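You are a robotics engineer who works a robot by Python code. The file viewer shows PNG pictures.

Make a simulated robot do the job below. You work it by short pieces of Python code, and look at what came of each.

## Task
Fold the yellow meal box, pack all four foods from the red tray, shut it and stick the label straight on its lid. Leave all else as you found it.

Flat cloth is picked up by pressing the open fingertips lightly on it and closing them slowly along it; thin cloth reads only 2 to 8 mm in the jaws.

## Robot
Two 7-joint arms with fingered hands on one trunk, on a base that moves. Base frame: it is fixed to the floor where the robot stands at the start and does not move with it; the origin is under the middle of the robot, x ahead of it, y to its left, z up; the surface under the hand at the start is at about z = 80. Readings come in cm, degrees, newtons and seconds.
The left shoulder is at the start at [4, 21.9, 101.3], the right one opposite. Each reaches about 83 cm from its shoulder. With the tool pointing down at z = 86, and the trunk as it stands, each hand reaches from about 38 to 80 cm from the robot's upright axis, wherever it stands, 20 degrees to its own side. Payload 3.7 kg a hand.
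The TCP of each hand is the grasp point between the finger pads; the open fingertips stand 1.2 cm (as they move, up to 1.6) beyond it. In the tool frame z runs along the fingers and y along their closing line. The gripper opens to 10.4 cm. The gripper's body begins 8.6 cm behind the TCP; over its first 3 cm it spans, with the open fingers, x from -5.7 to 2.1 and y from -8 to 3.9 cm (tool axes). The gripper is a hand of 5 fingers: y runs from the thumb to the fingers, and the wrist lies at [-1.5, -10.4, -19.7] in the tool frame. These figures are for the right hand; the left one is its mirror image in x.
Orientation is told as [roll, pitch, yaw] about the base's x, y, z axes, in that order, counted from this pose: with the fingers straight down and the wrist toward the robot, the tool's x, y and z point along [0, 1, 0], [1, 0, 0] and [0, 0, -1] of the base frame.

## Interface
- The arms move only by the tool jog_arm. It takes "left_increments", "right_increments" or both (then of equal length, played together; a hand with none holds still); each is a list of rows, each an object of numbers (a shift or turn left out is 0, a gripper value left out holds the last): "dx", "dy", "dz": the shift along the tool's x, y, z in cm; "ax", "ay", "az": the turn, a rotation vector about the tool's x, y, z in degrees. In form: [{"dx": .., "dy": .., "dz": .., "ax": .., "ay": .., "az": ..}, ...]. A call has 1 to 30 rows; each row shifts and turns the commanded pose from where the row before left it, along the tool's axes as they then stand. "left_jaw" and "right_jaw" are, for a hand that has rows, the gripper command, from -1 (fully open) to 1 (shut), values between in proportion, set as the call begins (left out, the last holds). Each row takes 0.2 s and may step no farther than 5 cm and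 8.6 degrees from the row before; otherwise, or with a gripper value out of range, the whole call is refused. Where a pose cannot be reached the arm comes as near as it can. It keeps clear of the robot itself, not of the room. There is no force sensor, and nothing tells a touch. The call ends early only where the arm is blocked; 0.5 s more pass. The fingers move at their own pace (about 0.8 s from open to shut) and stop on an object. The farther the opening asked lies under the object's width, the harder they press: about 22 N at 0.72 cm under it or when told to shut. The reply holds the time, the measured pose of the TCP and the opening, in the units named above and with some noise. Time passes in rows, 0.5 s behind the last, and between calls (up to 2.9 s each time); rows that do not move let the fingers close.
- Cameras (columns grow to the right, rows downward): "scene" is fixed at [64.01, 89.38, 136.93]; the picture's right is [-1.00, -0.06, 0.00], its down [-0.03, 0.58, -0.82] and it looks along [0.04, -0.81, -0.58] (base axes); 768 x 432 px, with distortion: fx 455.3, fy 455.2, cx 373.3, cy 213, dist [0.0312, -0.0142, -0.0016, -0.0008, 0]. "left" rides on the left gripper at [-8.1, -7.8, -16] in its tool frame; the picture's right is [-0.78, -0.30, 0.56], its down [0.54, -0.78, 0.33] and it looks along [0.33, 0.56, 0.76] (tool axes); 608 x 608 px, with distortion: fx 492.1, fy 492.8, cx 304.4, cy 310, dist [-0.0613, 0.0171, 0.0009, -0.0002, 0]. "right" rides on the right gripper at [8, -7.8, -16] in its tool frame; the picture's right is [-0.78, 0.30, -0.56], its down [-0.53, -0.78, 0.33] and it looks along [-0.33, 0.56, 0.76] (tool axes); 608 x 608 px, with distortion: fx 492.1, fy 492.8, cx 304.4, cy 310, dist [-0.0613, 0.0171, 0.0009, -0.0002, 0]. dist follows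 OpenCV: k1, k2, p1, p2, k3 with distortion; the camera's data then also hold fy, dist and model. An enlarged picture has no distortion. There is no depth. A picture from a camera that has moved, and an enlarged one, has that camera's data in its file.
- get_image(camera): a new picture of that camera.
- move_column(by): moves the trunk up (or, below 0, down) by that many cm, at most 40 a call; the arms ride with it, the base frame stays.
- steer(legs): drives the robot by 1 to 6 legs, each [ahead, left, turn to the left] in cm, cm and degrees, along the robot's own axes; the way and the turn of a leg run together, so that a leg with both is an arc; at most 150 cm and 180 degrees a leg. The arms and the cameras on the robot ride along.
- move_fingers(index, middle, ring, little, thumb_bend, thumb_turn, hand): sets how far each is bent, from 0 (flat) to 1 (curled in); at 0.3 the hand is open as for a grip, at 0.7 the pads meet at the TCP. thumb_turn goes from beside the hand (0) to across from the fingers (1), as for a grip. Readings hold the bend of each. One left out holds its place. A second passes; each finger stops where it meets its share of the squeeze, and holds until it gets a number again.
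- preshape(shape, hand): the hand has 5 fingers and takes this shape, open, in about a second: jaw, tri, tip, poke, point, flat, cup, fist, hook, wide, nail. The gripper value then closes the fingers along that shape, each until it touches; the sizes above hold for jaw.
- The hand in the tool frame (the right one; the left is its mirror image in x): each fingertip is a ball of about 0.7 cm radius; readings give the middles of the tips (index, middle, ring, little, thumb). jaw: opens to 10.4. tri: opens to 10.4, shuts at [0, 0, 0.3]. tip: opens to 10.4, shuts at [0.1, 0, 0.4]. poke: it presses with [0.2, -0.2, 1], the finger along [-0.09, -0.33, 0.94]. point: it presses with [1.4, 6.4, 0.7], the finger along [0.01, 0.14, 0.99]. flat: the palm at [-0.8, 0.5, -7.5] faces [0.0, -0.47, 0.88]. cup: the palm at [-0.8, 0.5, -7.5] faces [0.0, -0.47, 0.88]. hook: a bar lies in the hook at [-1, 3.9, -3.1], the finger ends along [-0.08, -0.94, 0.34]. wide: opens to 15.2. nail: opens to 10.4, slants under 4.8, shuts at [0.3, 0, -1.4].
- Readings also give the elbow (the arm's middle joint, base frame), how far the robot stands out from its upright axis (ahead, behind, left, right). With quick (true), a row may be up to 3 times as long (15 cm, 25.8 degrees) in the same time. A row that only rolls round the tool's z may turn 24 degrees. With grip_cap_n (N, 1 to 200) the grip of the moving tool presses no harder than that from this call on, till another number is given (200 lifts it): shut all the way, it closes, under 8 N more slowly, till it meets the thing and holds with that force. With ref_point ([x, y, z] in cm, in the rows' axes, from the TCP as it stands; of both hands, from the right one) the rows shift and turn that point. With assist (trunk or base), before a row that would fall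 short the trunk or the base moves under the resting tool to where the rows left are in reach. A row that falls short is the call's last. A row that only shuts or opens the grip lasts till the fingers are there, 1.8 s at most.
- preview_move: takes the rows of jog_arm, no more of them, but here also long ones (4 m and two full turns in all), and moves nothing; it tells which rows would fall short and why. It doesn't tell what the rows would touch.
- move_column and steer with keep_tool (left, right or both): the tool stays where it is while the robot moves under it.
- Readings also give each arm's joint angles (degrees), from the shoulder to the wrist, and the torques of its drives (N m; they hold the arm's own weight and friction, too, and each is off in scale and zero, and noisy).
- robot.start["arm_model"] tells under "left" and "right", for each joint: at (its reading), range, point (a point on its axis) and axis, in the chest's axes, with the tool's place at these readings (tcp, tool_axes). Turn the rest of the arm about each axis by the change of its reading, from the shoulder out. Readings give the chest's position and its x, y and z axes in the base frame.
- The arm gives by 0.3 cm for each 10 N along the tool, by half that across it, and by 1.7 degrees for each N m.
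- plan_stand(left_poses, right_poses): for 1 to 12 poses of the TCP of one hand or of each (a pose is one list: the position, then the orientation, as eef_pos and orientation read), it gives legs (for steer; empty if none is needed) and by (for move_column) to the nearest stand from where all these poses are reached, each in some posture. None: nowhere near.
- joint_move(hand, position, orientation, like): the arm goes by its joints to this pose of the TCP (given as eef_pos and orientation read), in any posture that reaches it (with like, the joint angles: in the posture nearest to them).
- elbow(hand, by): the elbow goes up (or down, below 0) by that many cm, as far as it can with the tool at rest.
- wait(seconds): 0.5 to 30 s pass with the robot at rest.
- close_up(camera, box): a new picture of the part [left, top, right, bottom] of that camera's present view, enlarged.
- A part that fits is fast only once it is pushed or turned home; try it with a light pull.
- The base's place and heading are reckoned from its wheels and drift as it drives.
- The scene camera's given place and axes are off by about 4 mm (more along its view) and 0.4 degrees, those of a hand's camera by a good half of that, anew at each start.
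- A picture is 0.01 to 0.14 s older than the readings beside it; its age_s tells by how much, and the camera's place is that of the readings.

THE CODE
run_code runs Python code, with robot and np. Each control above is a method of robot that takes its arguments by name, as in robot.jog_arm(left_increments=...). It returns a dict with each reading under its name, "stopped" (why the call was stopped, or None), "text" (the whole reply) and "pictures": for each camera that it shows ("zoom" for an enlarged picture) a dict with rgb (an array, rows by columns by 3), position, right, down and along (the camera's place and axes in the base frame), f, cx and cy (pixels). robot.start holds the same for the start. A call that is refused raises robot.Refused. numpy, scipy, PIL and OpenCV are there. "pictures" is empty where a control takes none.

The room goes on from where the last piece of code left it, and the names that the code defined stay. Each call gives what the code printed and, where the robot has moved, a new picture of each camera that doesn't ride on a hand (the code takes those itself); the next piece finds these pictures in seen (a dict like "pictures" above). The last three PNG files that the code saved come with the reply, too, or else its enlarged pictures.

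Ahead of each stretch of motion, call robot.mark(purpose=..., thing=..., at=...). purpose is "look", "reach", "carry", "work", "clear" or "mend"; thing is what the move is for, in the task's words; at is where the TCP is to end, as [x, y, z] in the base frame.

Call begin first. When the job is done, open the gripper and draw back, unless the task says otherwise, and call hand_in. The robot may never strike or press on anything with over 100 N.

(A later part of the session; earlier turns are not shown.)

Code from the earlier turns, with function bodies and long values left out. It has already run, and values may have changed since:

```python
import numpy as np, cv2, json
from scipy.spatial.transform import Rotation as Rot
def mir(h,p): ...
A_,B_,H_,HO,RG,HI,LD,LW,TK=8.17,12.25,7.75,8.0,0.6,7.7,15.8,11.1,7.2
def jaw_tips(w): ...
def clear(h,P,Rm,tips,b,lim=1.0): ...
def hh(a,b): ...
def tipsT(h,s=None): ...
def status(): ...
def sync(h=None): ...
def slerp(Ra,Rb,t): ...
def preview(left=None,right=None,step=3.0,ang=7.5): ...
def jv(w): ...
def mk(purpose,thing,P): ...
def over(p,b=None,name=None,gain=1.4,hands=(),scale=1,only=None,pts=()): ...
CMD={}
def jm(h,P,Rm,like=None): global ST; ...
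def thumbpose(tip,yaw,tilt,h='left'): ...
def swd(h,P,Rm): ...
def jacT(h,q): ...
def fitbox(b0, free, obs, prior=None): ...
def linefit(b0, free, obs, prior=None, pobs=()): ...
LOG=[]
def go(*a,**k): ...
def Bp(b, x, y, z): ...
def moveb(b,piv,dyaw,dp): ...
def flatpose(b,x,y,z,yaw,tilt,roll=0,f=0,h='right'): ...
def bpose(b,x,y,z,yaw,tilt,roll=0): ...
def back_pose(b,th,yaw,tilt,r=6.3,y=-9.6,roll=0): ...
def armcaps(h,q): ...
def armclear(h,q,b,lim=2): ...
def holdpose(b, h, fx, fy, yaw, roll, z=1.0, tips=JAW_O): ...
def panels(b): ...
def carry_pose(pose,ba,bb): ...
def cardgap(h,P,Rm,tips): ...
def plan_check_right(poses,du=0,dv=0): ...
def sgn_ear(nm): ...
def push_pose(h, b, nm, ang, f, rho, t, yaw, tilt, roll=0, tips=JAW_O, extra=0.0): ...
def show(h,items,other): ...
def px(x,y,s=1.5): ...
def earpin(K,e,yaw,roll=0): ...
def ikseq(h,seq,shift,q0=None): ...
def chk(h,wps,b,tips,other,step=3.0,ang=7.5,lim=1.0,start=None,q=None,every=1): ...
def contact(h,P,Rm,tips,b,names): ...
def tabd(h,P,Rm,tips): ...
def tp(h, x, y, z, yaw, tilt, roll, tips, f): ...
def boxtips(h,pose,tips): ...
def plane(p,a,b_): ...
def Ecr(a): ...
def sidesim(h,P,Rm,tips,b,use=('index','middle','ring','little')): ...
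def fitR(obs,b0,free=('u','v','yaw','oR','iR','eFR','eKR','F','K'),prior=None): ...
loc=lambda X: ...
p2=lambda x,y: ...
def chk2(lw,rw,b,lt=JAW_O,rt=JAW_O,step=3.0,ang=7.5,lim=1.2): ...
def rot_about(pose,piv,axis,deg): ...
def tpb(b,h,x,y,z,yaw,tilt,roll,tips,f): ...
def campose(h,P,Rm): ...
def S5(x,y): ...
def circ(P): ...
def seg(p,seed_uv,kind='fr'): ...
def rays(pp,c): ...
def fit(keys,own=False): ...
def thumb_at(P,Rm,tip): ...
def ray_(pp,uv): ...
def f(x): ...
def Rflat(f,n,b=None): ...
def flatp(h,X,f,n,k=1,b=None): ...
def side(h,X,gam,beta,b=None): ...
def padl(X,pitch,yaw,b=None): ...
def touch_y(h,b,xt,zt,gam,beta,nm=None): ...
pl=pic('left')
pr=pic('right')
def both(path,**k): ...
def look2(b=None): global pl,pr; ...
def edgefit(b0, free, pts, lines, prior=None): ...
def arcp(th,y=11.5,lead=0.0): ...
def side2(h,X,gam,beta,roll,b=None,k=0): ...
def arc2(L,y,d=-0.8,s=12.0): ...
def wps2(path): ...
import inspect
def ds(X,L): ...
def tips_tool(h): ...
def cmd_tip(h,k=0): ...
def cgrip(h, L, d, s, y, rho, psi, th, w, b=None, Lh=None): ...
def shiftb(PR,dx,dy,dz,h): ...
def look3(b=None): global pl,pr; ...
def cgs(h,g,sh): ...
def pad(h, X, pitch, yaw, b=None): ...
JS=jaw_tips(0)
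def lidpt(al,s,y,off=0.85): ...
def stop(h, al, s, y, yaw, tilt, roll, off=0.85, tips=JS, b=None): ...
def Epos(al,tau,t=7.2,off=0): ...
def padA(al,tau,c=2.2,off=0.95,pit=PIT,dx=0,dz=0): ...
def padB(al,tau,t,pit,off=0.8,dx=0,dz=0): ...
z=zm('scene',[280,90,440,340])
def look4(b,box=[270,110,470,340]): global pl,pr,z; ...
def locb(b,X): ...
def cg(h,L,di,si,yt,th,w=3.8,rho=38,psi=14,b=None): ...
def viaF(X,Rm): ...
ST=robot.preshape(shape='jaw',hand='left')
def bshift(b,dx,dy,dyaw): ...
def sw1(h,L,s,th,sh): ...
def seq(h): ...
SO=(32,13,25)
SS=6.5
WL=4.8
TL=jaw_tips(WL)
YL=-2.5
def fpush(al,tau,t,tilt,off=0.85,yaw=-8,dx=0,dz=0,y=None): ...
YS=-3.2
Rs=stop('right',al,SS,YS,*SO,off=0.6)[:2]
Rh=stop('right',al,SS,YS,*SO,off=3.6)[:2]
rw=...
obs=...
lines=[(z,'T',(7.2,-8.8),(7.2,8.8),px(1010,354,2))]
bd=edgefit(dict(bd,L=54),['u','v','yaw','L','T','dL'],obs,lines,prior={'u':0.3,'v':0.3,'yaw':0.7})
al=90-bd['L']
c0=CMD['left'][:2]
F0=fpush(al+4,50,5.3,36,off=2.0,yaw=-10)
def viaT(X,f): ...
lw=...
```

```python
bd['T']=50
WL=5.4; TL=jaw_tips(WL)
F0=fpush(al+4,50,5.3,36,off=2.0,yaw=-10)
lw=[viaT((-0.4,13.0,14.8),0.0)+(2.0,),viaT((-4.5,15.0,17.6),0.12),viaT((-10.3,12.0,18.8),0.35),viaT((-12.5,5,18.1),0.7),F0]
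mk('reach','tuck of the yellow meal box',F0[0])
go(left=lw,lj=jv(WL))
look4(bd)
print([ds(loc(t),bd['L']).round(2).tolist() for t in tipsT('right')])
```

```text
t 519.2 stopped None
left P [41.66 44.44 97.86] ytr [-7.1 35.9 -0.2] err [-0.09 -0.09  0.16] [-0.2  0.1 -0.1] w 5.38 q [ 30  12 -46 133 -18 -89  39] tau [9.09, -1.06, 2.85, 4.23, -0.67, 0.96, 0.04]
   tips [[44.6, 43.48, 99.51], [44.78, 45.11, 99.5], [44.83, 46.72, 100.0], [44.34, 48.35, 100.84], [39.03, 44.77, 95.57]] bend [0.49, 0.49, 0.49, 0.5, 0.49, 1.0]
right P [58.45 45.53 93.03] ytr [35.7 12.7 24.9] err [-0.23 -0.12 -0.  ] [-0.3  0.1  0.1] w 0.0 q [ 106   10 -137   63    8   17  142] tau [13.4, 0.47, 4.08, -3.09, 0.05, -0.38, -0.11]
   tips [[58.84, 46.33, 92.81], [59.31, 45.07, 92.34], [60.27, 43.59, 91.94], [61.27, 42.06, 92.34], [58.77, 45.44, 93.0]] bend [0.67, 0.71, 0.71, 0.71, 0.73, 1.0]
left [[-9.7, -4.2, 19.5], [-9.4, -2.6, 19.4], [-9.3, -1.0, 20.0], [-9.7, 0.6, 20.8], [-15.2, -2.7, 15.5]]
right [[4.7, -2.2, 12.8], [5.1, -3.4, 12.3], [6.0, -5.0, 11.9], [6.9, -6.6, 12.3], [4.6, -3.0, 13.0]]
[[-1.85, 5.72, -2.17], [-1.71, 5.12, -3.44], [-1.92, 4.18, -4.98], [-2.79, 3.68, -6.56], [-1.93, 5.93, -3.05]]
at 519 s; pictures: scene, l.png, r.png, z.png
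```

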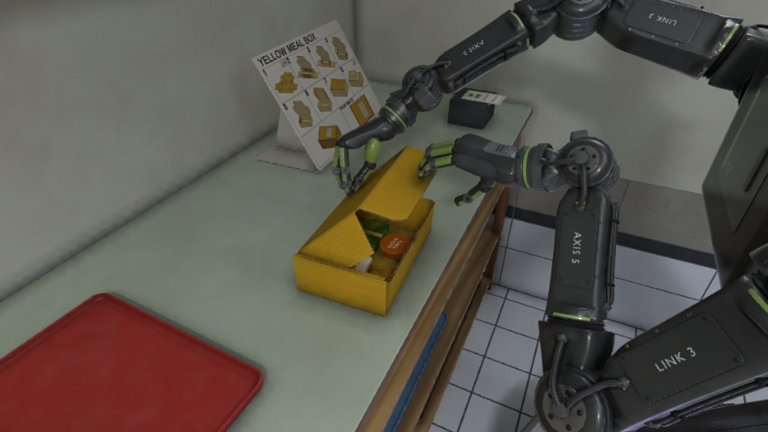

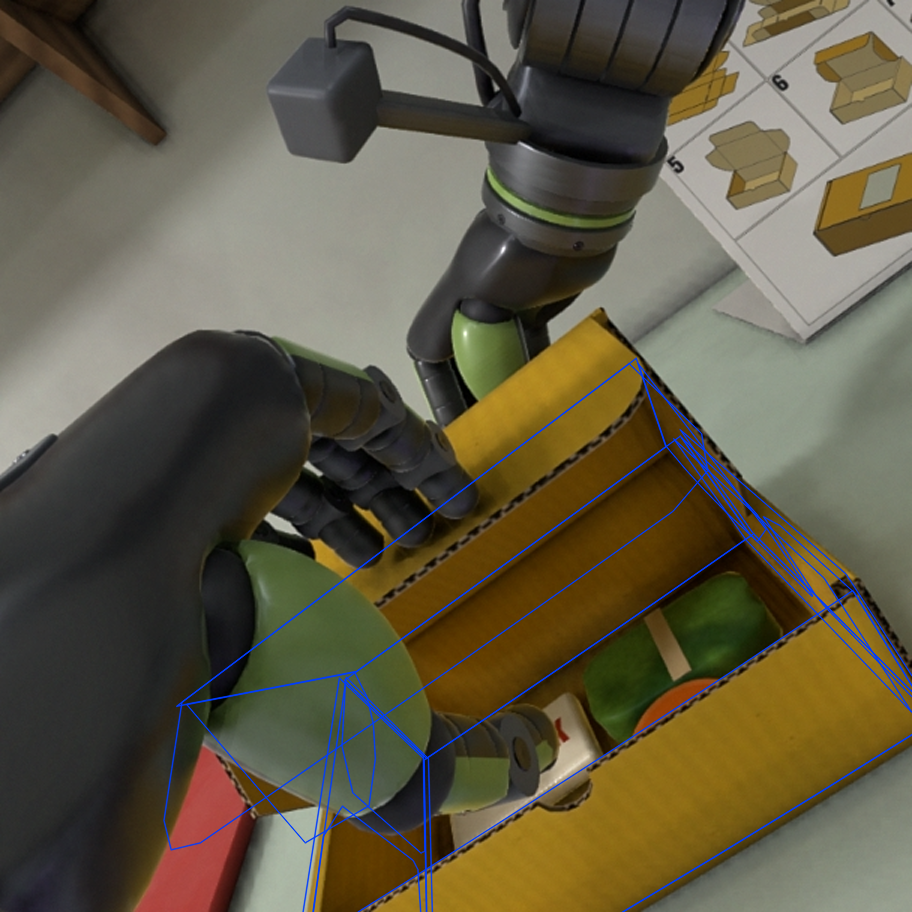

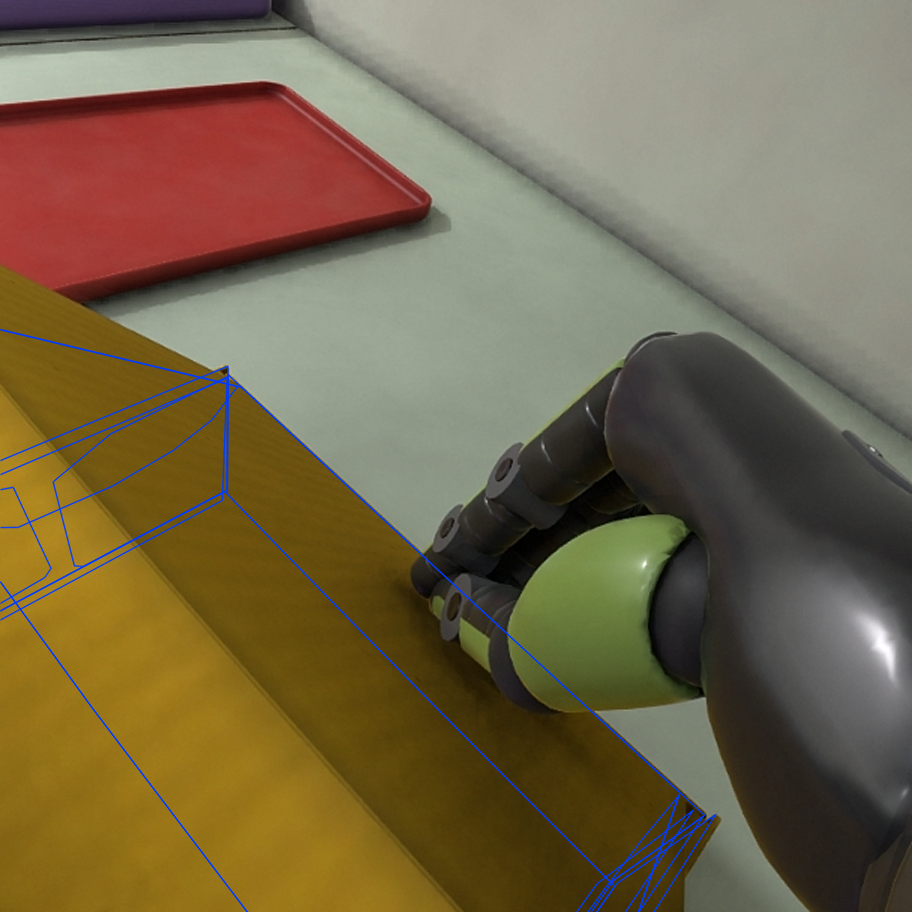

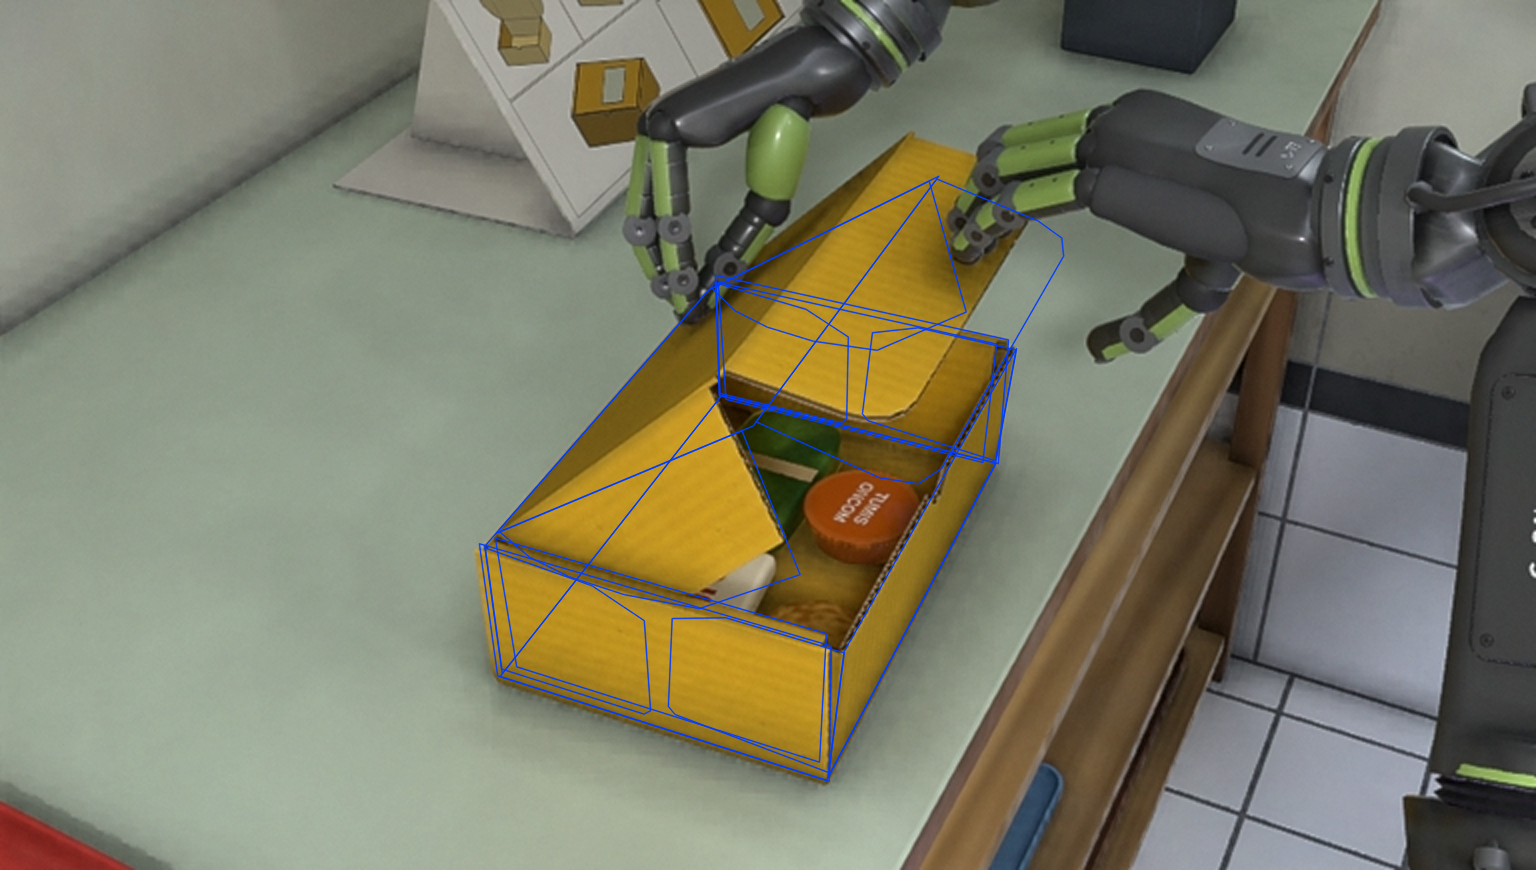

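```python
obs=[(z,'K',H_,12.05,px(480,549,2)),(z,'K',0,12.05,px(494,680,2)),(z,'F',H_,-12.05,px(840,651,2)),(z,'oL',0,8.3,px(828,783,2)),(z,'F',H_,12.05,px(1011,348,2)),(z,'L',LD,11.1,px(715,384,2)),(z,'L',LD,-11.1,px(910,133,2)),(z,'dL',7,-12.8,px(782,541,2)),
     (pl,'L',LD,-11.1,px(601,311)),(pl,'dL',7,-12.8,px(256,817)),(pl,'F',H_,12.05,px(860,588)),(pr,'L',0,-11.1,px(691,803)),(pr,'K',H_,12.05,px(226,370))]
lines=[(z,'T',(7.2,-8.8),(7.2,8.8),px(950,352,2)),(pl,'T',(7.2,-8.8),(7.2,8.8),px(540,484)),(pl,'T',(7.2,-8.8),(7.2,8.8),px(420,575))]
bd=edgefit(dict(bd,L=45),['u','v','yaw','L','T','dL','F'],obs,lines)
al=90-bd['L']
print([ds(loc(t),bd['L']).round(2).tolist() for t in tipsT('right')])
def tk(X,b=None):
    b=b or bd; a=90-b['L']; C=Epos(a,0,0); be=np.radians(a-b['T']); v=np.array([X[0],X[2]])-C
    return np.array([v@[-np.cos(be),np.sin(be)],v@[np.sin(be),np.cos(be)]])
print([tk(loc(t)).round(2).tolist() for t in tipsT('left')])
print(tips_tool('right').round(2))
over(pl,bd,'/tmp/l.png',scale=1.5); over(z,bd,'/tmp/z.png',scale=2)
```

```text
{'u': 54.04, 'v': 48.29, 'yaw': 3.08, 'L': 44.87, 'T': 53.63, 'dL': 87.51, 'F': 86.32} res [ 0.17 -0.11  0.34 -0.28  0.02 -0.04  0.02 -0.07  0.09 -0.02  0.04 -0.1  -0.    0.28 -0.01  0.16 -0.16  0.08  0.04 -0.1  -0.37  0.   -0.39 -0.39  0.03  0.14
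  0.12 -0.05  0.02]
[[-1.0, 5.93, -2.22], [-0.95, 5.32, -3.5], [-1.29, 4.42, -5.03], [-2.22, 4.06, -6.61], [-1.05, 6.15, -3.1]]
[[6.58, 1.4], [6.31, 1.35], [6.1, 1.82], [6.37, 2.71], [12.58, -1.69]]
[[ 0.29  0.68  0.54]
 [-1.08  0.36  0.35]
 [-2.85  0.36 -0.04]
 [-4.34  0.53 -1.16]
 [-0.25  0.22 -0.03]]
at 519 s; pictures: l.png, z.png
```

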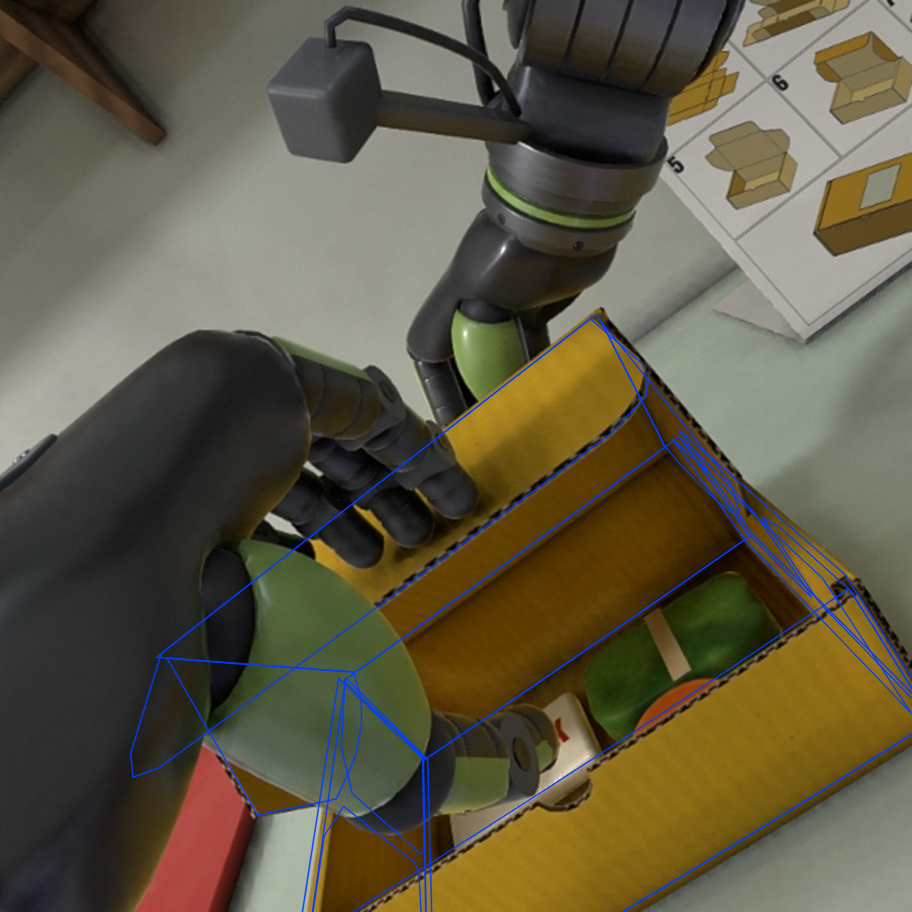

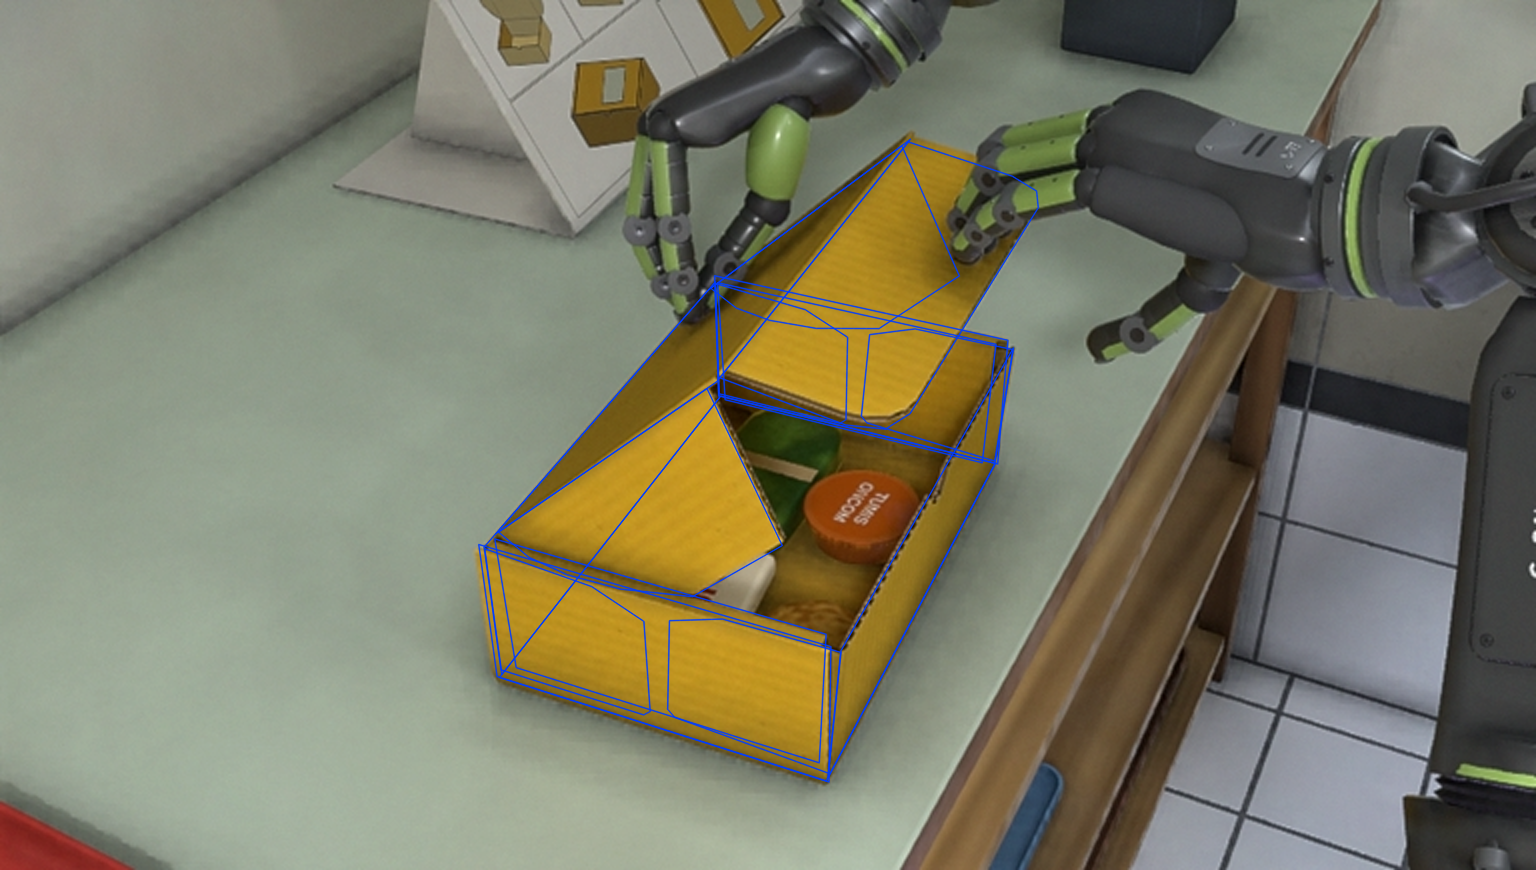

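```python
def gorows(lp=None,rp=None,**kw):
    global ST
    a={}
    for h,pp in (('left',lp),('right',rp)):
        if not pp: continue
        P0,R_=CMD[h][:2]; rows=[]
        for P,Rm in pp:
            d=R_.T@(P-P0); rv=Rot.from_matrix(R_.T@Rm).as_rotvec(degrees=True)
            rows.append(dict(zip(('dx','dy','dz','ax','ay','az'),map(float,[*d,*rv])))); P0,R_=P,Rm
        a[h+'_increments']=rows
    ST=robot.jog_arm(**a,**kw)
    for h,pp in (('left',lp),('right',rp)):
        if pp: CMD[h]=type(CMD[h])(pp[-1])
    LOG.append({x:ST[x] for x in ST if x not in('pictures','text')})
    if ST['stopped']: print('STOPPED',ST['stopped']); sync()
    status()
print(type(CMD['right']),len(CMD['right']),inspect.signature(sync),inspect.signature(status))
JR=tips_tool('right'); RR=CMD['right'][1]
m0=ds(loc(CMD['right'][0]+RR@JR[1]),bd['L']); print(m0)
def rstop(a,s,off,y=None,Rm=None):
    Rm=RR if Rm is None else Rm
    return Bp(bd,*lidpt(a,s,m0[2] if y is None else y,off))-Rm@JR[1],Rm
n=9; lp=[fpush(al,53.5,6.05,36,off=0.95,yaw=-10)]; rp=[rstop(al,m0[1],-m0[0])]
for u_ in np.linspace(0,1,n+1)[1:]:
    a_=al+(32-al)*u_
    lp.append(fpush(a_,53.5+36.5*u_,6.05-0.5*u_,36+14*u_,off=0.9-0.15*u_,yaw=-10)); rp.append(rstop(a_,m0[1],-m0[0]-0.1*u_))
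print([loc(p[0]+p[1]@mir('left',TL[1])).round(1).tolist() for p in lp])
mk('work','tuck of the yellow meal box',lp[-1][0])
gorows(lp,rp)
look4(dict(bd,L=58,T=90))
```

```text
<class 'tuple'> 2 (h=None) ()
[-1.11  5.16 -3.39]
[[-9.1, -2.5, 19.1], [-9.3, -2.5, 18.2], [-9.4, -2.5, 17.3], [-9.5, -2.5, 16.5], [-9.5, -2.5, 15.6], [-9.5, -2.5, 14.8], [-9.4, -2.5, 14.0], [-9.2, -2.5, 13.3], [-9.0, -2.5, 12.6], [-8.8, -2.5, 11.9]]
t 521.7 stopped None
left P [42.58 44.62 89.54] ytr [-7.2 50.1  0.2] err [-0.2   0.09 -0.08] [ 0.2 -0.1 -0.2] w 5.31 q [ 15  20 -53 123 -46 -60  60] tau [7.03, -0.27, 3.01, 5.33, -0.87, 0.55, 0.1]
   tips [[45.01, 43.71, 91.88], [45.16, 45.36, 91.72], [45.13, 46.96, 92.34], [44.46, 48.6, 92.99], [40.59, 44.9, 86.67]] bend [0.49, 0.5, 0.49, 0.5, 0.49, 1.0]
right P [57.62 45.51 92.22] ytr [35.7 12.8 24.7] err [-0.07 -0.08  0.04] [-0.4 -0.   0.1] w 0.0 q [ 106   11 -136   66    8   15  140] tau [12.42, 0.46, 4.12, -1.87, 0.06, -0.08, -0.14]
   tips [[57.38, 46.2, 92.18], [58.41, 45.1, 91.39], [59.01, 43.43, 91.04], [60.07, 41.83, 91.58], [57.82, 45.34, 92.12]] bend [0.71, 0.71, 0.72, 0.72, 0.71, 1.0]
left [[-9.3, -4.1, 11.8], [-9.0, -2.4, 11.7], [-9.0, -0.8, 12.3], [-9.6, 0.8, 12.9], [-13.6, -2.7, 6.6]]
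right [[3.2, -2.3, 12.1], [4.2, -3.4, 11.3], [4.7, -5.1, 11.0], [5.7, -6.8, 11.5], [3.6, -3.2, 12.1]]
at 523 s; pictures: scene, l.png, r.png, z.png
```

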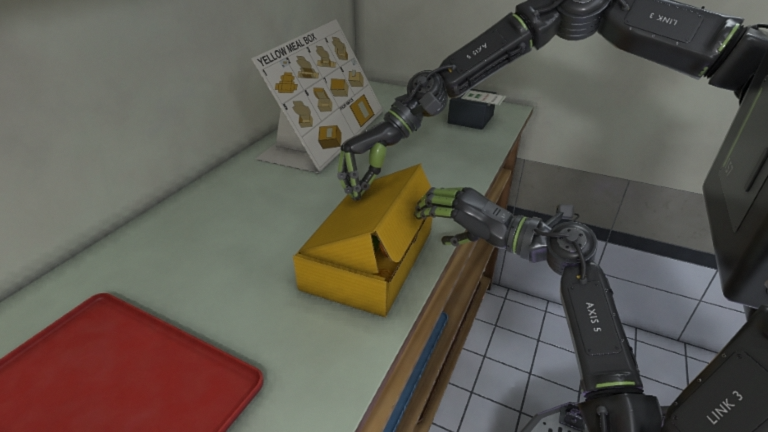

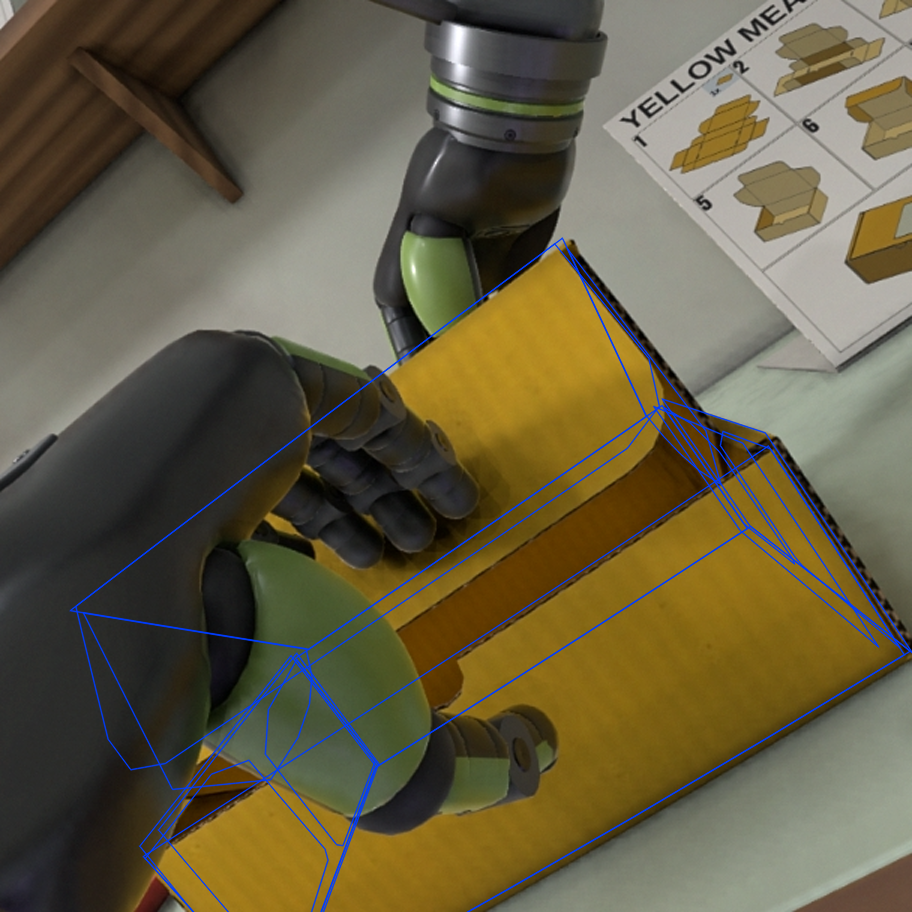

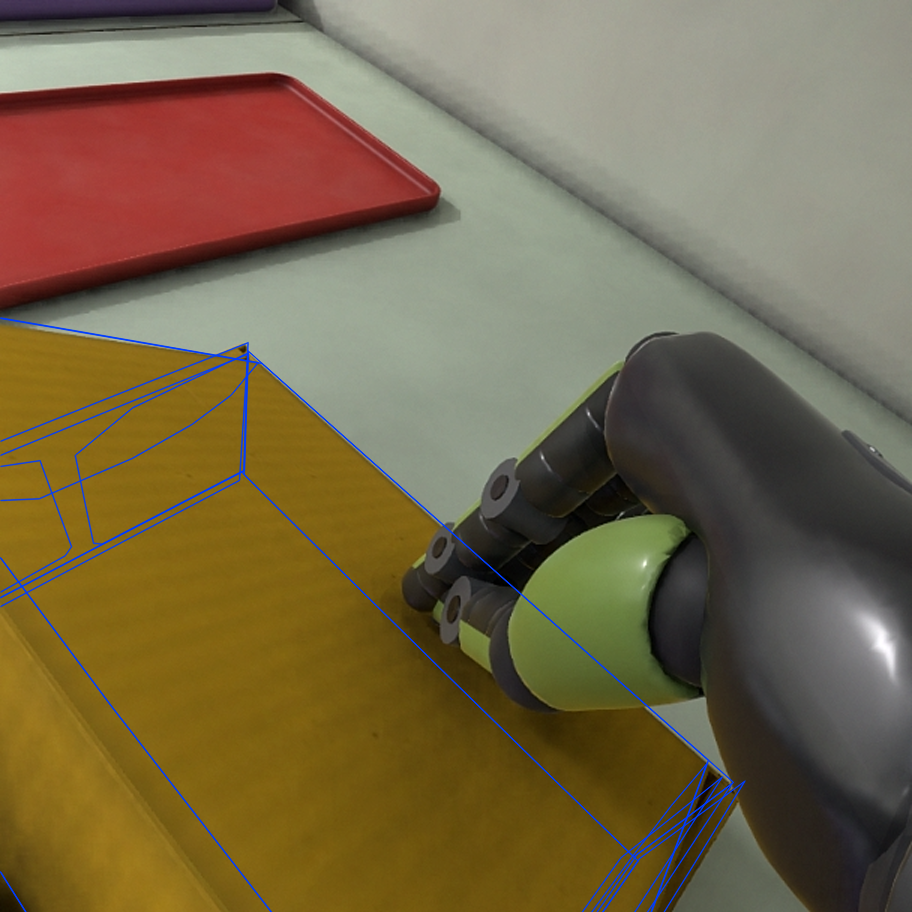

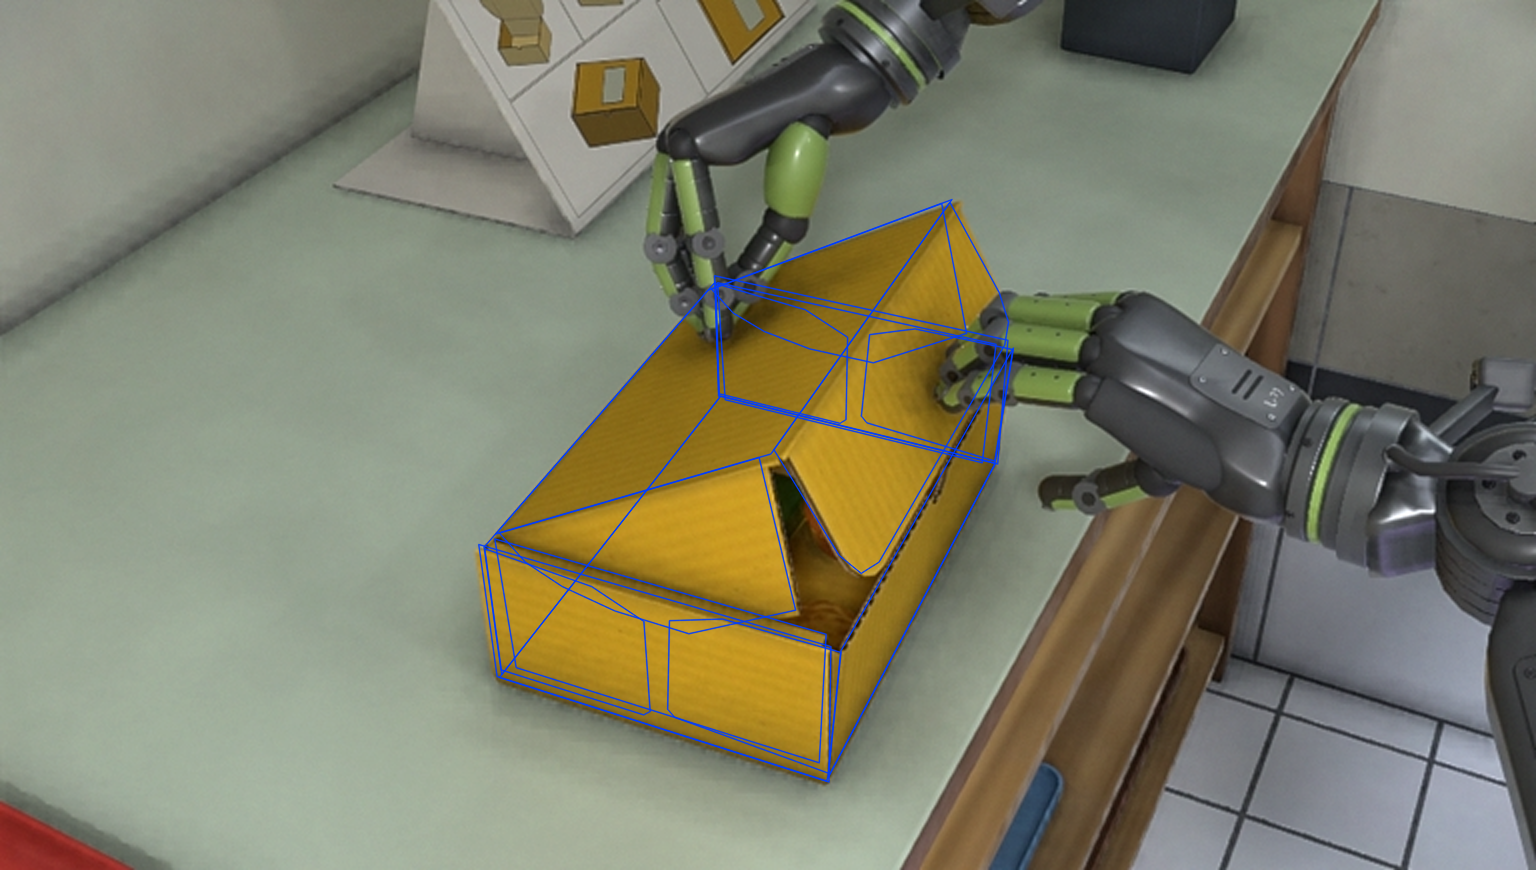

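```python
obs=[(z,'K',H_,12.05,px(480,549,2)),(z,'F',H_,-12.05,px(840,651,2)),(z,'oL',0,8.3,px(828,783,2)),(z,'L',LD,11.1,px(776,459,2)),(z,'L',LD,-11.1,px(957,204,2)),(z,'dL',7,-12.8,px(799,614,2)),
     (pl,'L',LD,-11.1,px(570,242)),(pl,'F',H_,12.05,px(775,440))]
lines=[(z,'T',(7.2,-8.8),(7.2,8.8),px(905,527,2)),(pl,'T',(7.2,-8.8),(7.2,8.8),px(600,484)),(pl,'T',(7.2,-8.8),(7.2,8.8),px(420,616))]
bd=edgefit(dict(bd,L=59,T=88),['u','v','yaw','L','T'],obs,lines,prior={'u':0.2,'v':0.2,'yaw':0.5})
al=90-bd['L']
print('R',[ds(loc(t),bd['L']).round(2).tolist() for t in tipsT('right')])
print('L',[tk(loc(t)).round(2).tolist() for t in tipsT('left')], 'cmd',tk(loc(CMD['left'][0]+CMD['left'][1]@mir('left',TL[1]))).round(2), 'E',Epos(al,bd['T']))
```

```text
{'u': 54.02, 'v': 48.23, 'yaw': 3.08, 'L': 59.41, 'T': 90.22} res [ 0.22 -0.14  0.07 -0.07  0.07 -0.11  0.02  0.07 -0.05  0.07 -0.09  0.06 -0.    0.06 -0.13  0.12  0.04 -0.05  0.29]
R [[-1.18, 6.41, -2.2], [-0.99, 5.18, -3.36], [-0.95, 4.56, -5.05], [-1.91, 4.0, -6.71], [-1.33, 6.05, -3.09]]
L [[5.42, 1.22], [5.44, 0.95], [4.88, 1.21], [4.61, 2.04], [12.12, 2.35]] cmd [5.13 0.88] E [-9.07  9.68]
at 523 s; pictures: none, as the robot has not moved
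```

```python
m1=ds(loc(CMD['right'][0]+RR@JR[1]),bd['L']); print(m1)
lp=[];rp=[]
for u_ in np.linspace(0,1,5)[1:]:
    a_=al+(29.6-al)*u_
    lp.append(fpush(a_,90.2+14*u_,5.15,50+4*u_,off=0.86-0.1*u_,yaw=-10)); rp.append(rstop(a_,m1[1],-m1[0]-0.08*u_))
gorows(lp,rp)
look4(dict(bd,L=60.4,T=104),[330,150,470,310])
```

```text
[-1.15  5.11 -3.33]
t 526.5 stopped None
left P [43.78 44.69 88.44] ytr [-6.9 54.1  0.1] err [-0.27  0.19  0.01] [ 0.1 -0.1 -0. ] w 5.42 q [ 13  20 -52 117 -54 -54  68] tau [7.06, -0.75, 3.0, 5.17, -0.74, 0.44, 0.04]
   tips [[46.06, 43.82, 90.95], [46.3, 45.48, 90.9], [46.13, 47.07, 91.39], [45.41, 48.72, 91.97], [42.0, 44.94, 85.44]] bend [0.49, 0.49, 0.49, 0.5, 0.49, 1.0]
right P [57.57 45.62 91.96] ytr [35.8 12.9 24.6] err [-0.02  0.1  -0.09] [-0.3 -0.1  0.1] w 0.0 q [ 105   11 -136   66    8   14  140] tau [11.87, 0.5, 3.38, -2.18, -0.11, -0.04, -0.14]
   tips [[57.33, 46.31, 91.92], [58.39, 45.08, 91.02], [58.96, 43.49, 90.74], [60.02, 41.94, 91.32], [57.77, 45.45, 91.86]] bend [0.71, 0.71, 0.72, 0.72, 0.71, 1.0]
left [[-8.2, -4.0, 10.9], [-7.9, -2.3, 10.8], [-7.9, -0.7, 11.3], [-8.6, 1.0, 11.9], [-12.2, -2.6, 5.4]]
right [[3.2, -2.1, 11.9], [4.2, -3.4, 11.0], [4.7, -5.0, 10.7], [5.7, -6.6, 11.3], [3.6, -3.0, 11.8]]
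at 528 s; pictures: scene, l.png, r.png, z.png
```

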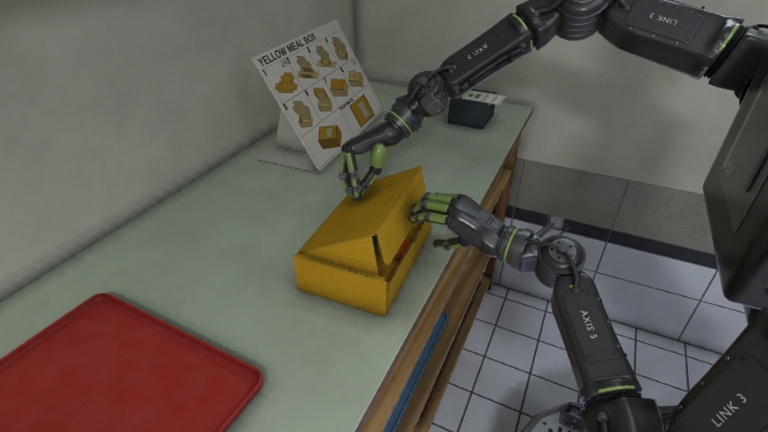

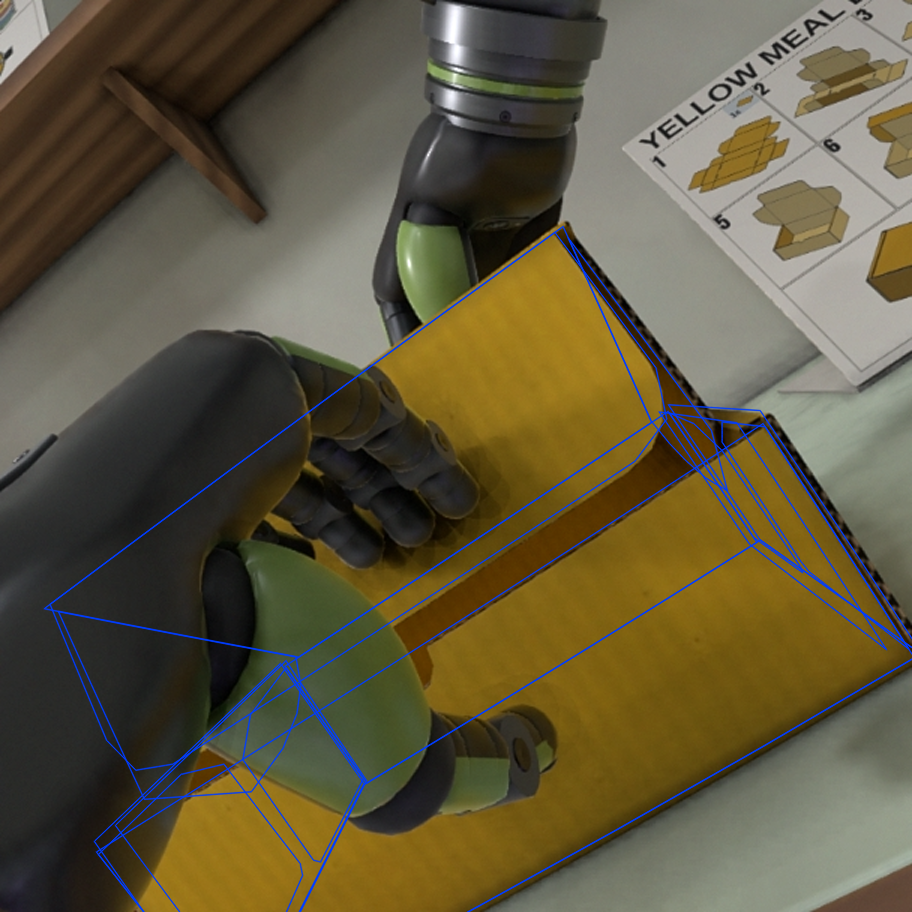

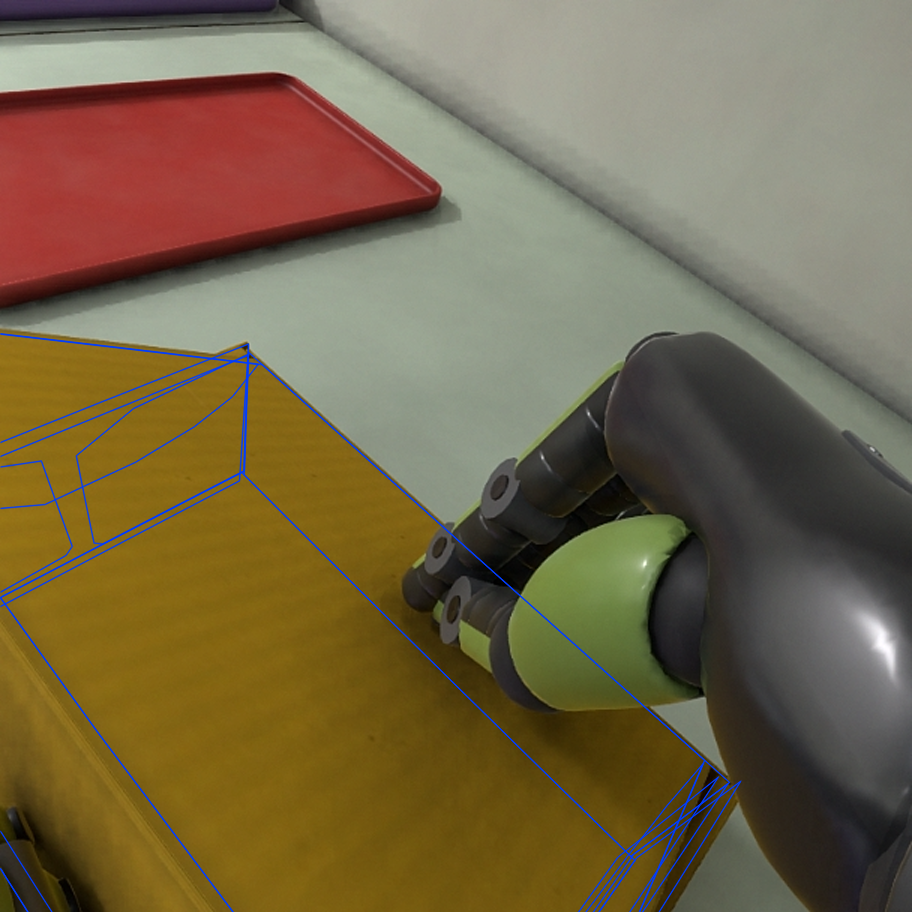

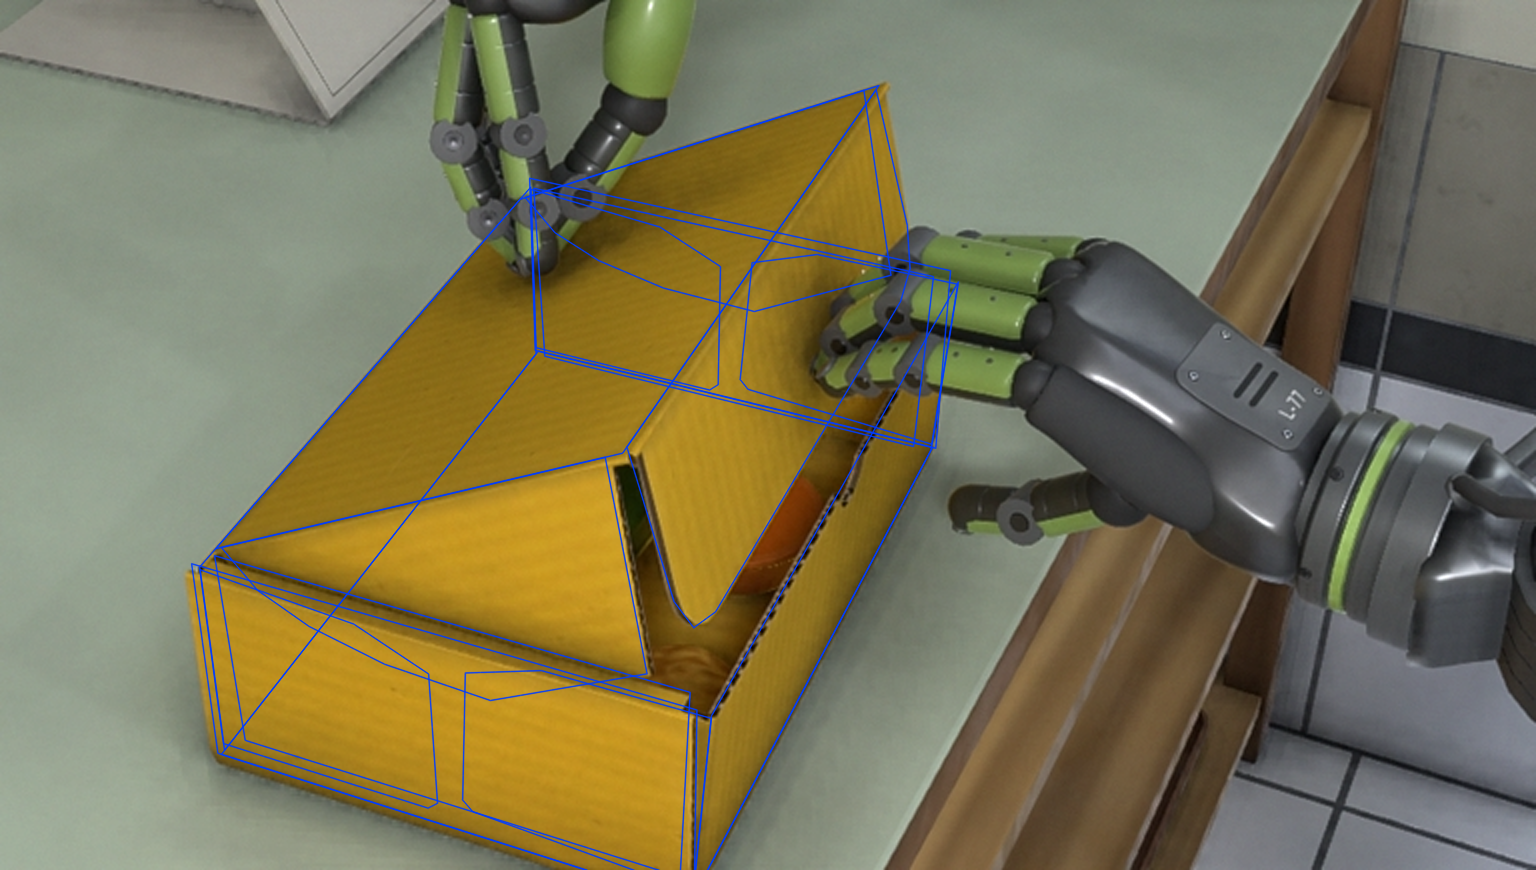

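```python
bd=dict(bd,L=60.4,T=104)
JR=tips_tool('right'); m1=ds(loc(CMD['right'][0]+RR@JR[1]),bd['L']); print(m1, ds(loc(tipsT('right')[1]),bd['L']))
steps=[(28,103.8,5.15,5.5),(26.3,103.3,5.15,6.1),(24.6,102.7,5.1,6.8),(23,102,4.85,7.5),(21.5,101.2,4.5,8.2),(20,100.3,4.15,8.9),(18.5,99.3,3.8,9.5)]
lp=[fpush(a_,ta,t_,54,off=0.78,yaw=-10) for a_,ta,t_,s_ in steps]
rp=[rstop(a_,s_,-m1[0]-min(0.08*(i+1),0.22),y=m1[2]) for i,(a_,ta,t_,s_) in enumerate(steps)]
print([loc(p[0]+p[1]@mir('left',TL[1])).round(1).tolist() for p in lp]); print(hh(('left',*lp[-1],TL),('right',*rp[-1],JS)))
print([ds(loc(rp[-1][0]+RR@t),71.5).round(2).tolist() for t in JR])
mk('work','lid of the yellow meal box',rp[-1][0])
gorows(lp,rp)
look4(dict(bd,L=71.5,T=99),[330,150,470,310])
```

```text
[-0.83  5.02 -3.47] [-0.75  5.   -3.37]
[[-7.8, -2.5, 10.5], [-7.9, -2.5, 10.0], [-8.0, -2.5, 9.6], [-8.1, -2.5, 9.4], [-8.1, -2.5, 9.4], [-8.2, -2.5, 9.3], [-8.2, -2.5, 9.2]]
(5.2, 'middle_tip', 'thumb_tip')
[[-1.16, 10.72, -2.19], [-0.61, 9.5, -3.47], [-0.48, 8.96, -5.09], [-1.33, 8.2, -6.7], [-1.22, 10.33, -3.07]]
t 529.8 stopped None
left P [43.41 44.34 86.71] ytr [-6.9 53.9  0.1] err [-0.12 -0.14 -0.06] [ 0.1  0.1 -0. ] w 5.42 q [ 11  20 -52 116 -57 -52  71] tau [7.58, -0.59, 3.57, 7.3, -1.15, 0.3, 0.03]
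   tips [[45.7, 43.46, 89.21], [45.85, 45.04, 89.2], [45.61, 46.83, 89.43], [45.06, 48.37, 90.24], [41.62, 44.58, 83.71]] bend [0.49, 0.5, 0.5, 0.5, 0.49, 1.0]
right P [52.86 45.04 92.54] ytr [35.7 13.1 24.4] err [ 0.11 -0.22  0.11] [-0.4 -0.4 -0.1] w 0.0 q [ 110   16 -136   83    8    5  139] tau [10.57, -1.28, 3.16, -1.01, -0.05, 0.41, -0.04]
   tips [[52.67, 45.76, 92.53], [53.83, 44.68, 91.75], [54.69, 43.12, 91.43], [55.65, 41.52, 91.96], [53.16, 44.92, 92.36]] bend [0.7, 0.7, 0.71, 0.71, 0.7, 1.0]
left [[-8.6, -4.3, 9.2], [-8.3, -2.7, 9.2], [-8.5, -0.9, 9.4], [-8.9, 0.6, 10.2], [-12.6, -3.0, 3.7]]
right [[-1.5, -2.4, 12.5], [-0.4, -3.5, 11.7], [0.4, -5.1, 11.4], [1.3, -6.8, 11.9], [-1.0, -3.3, 12.3]]
at 531 s; pictures: scene, l.png, r.png, z.png
```

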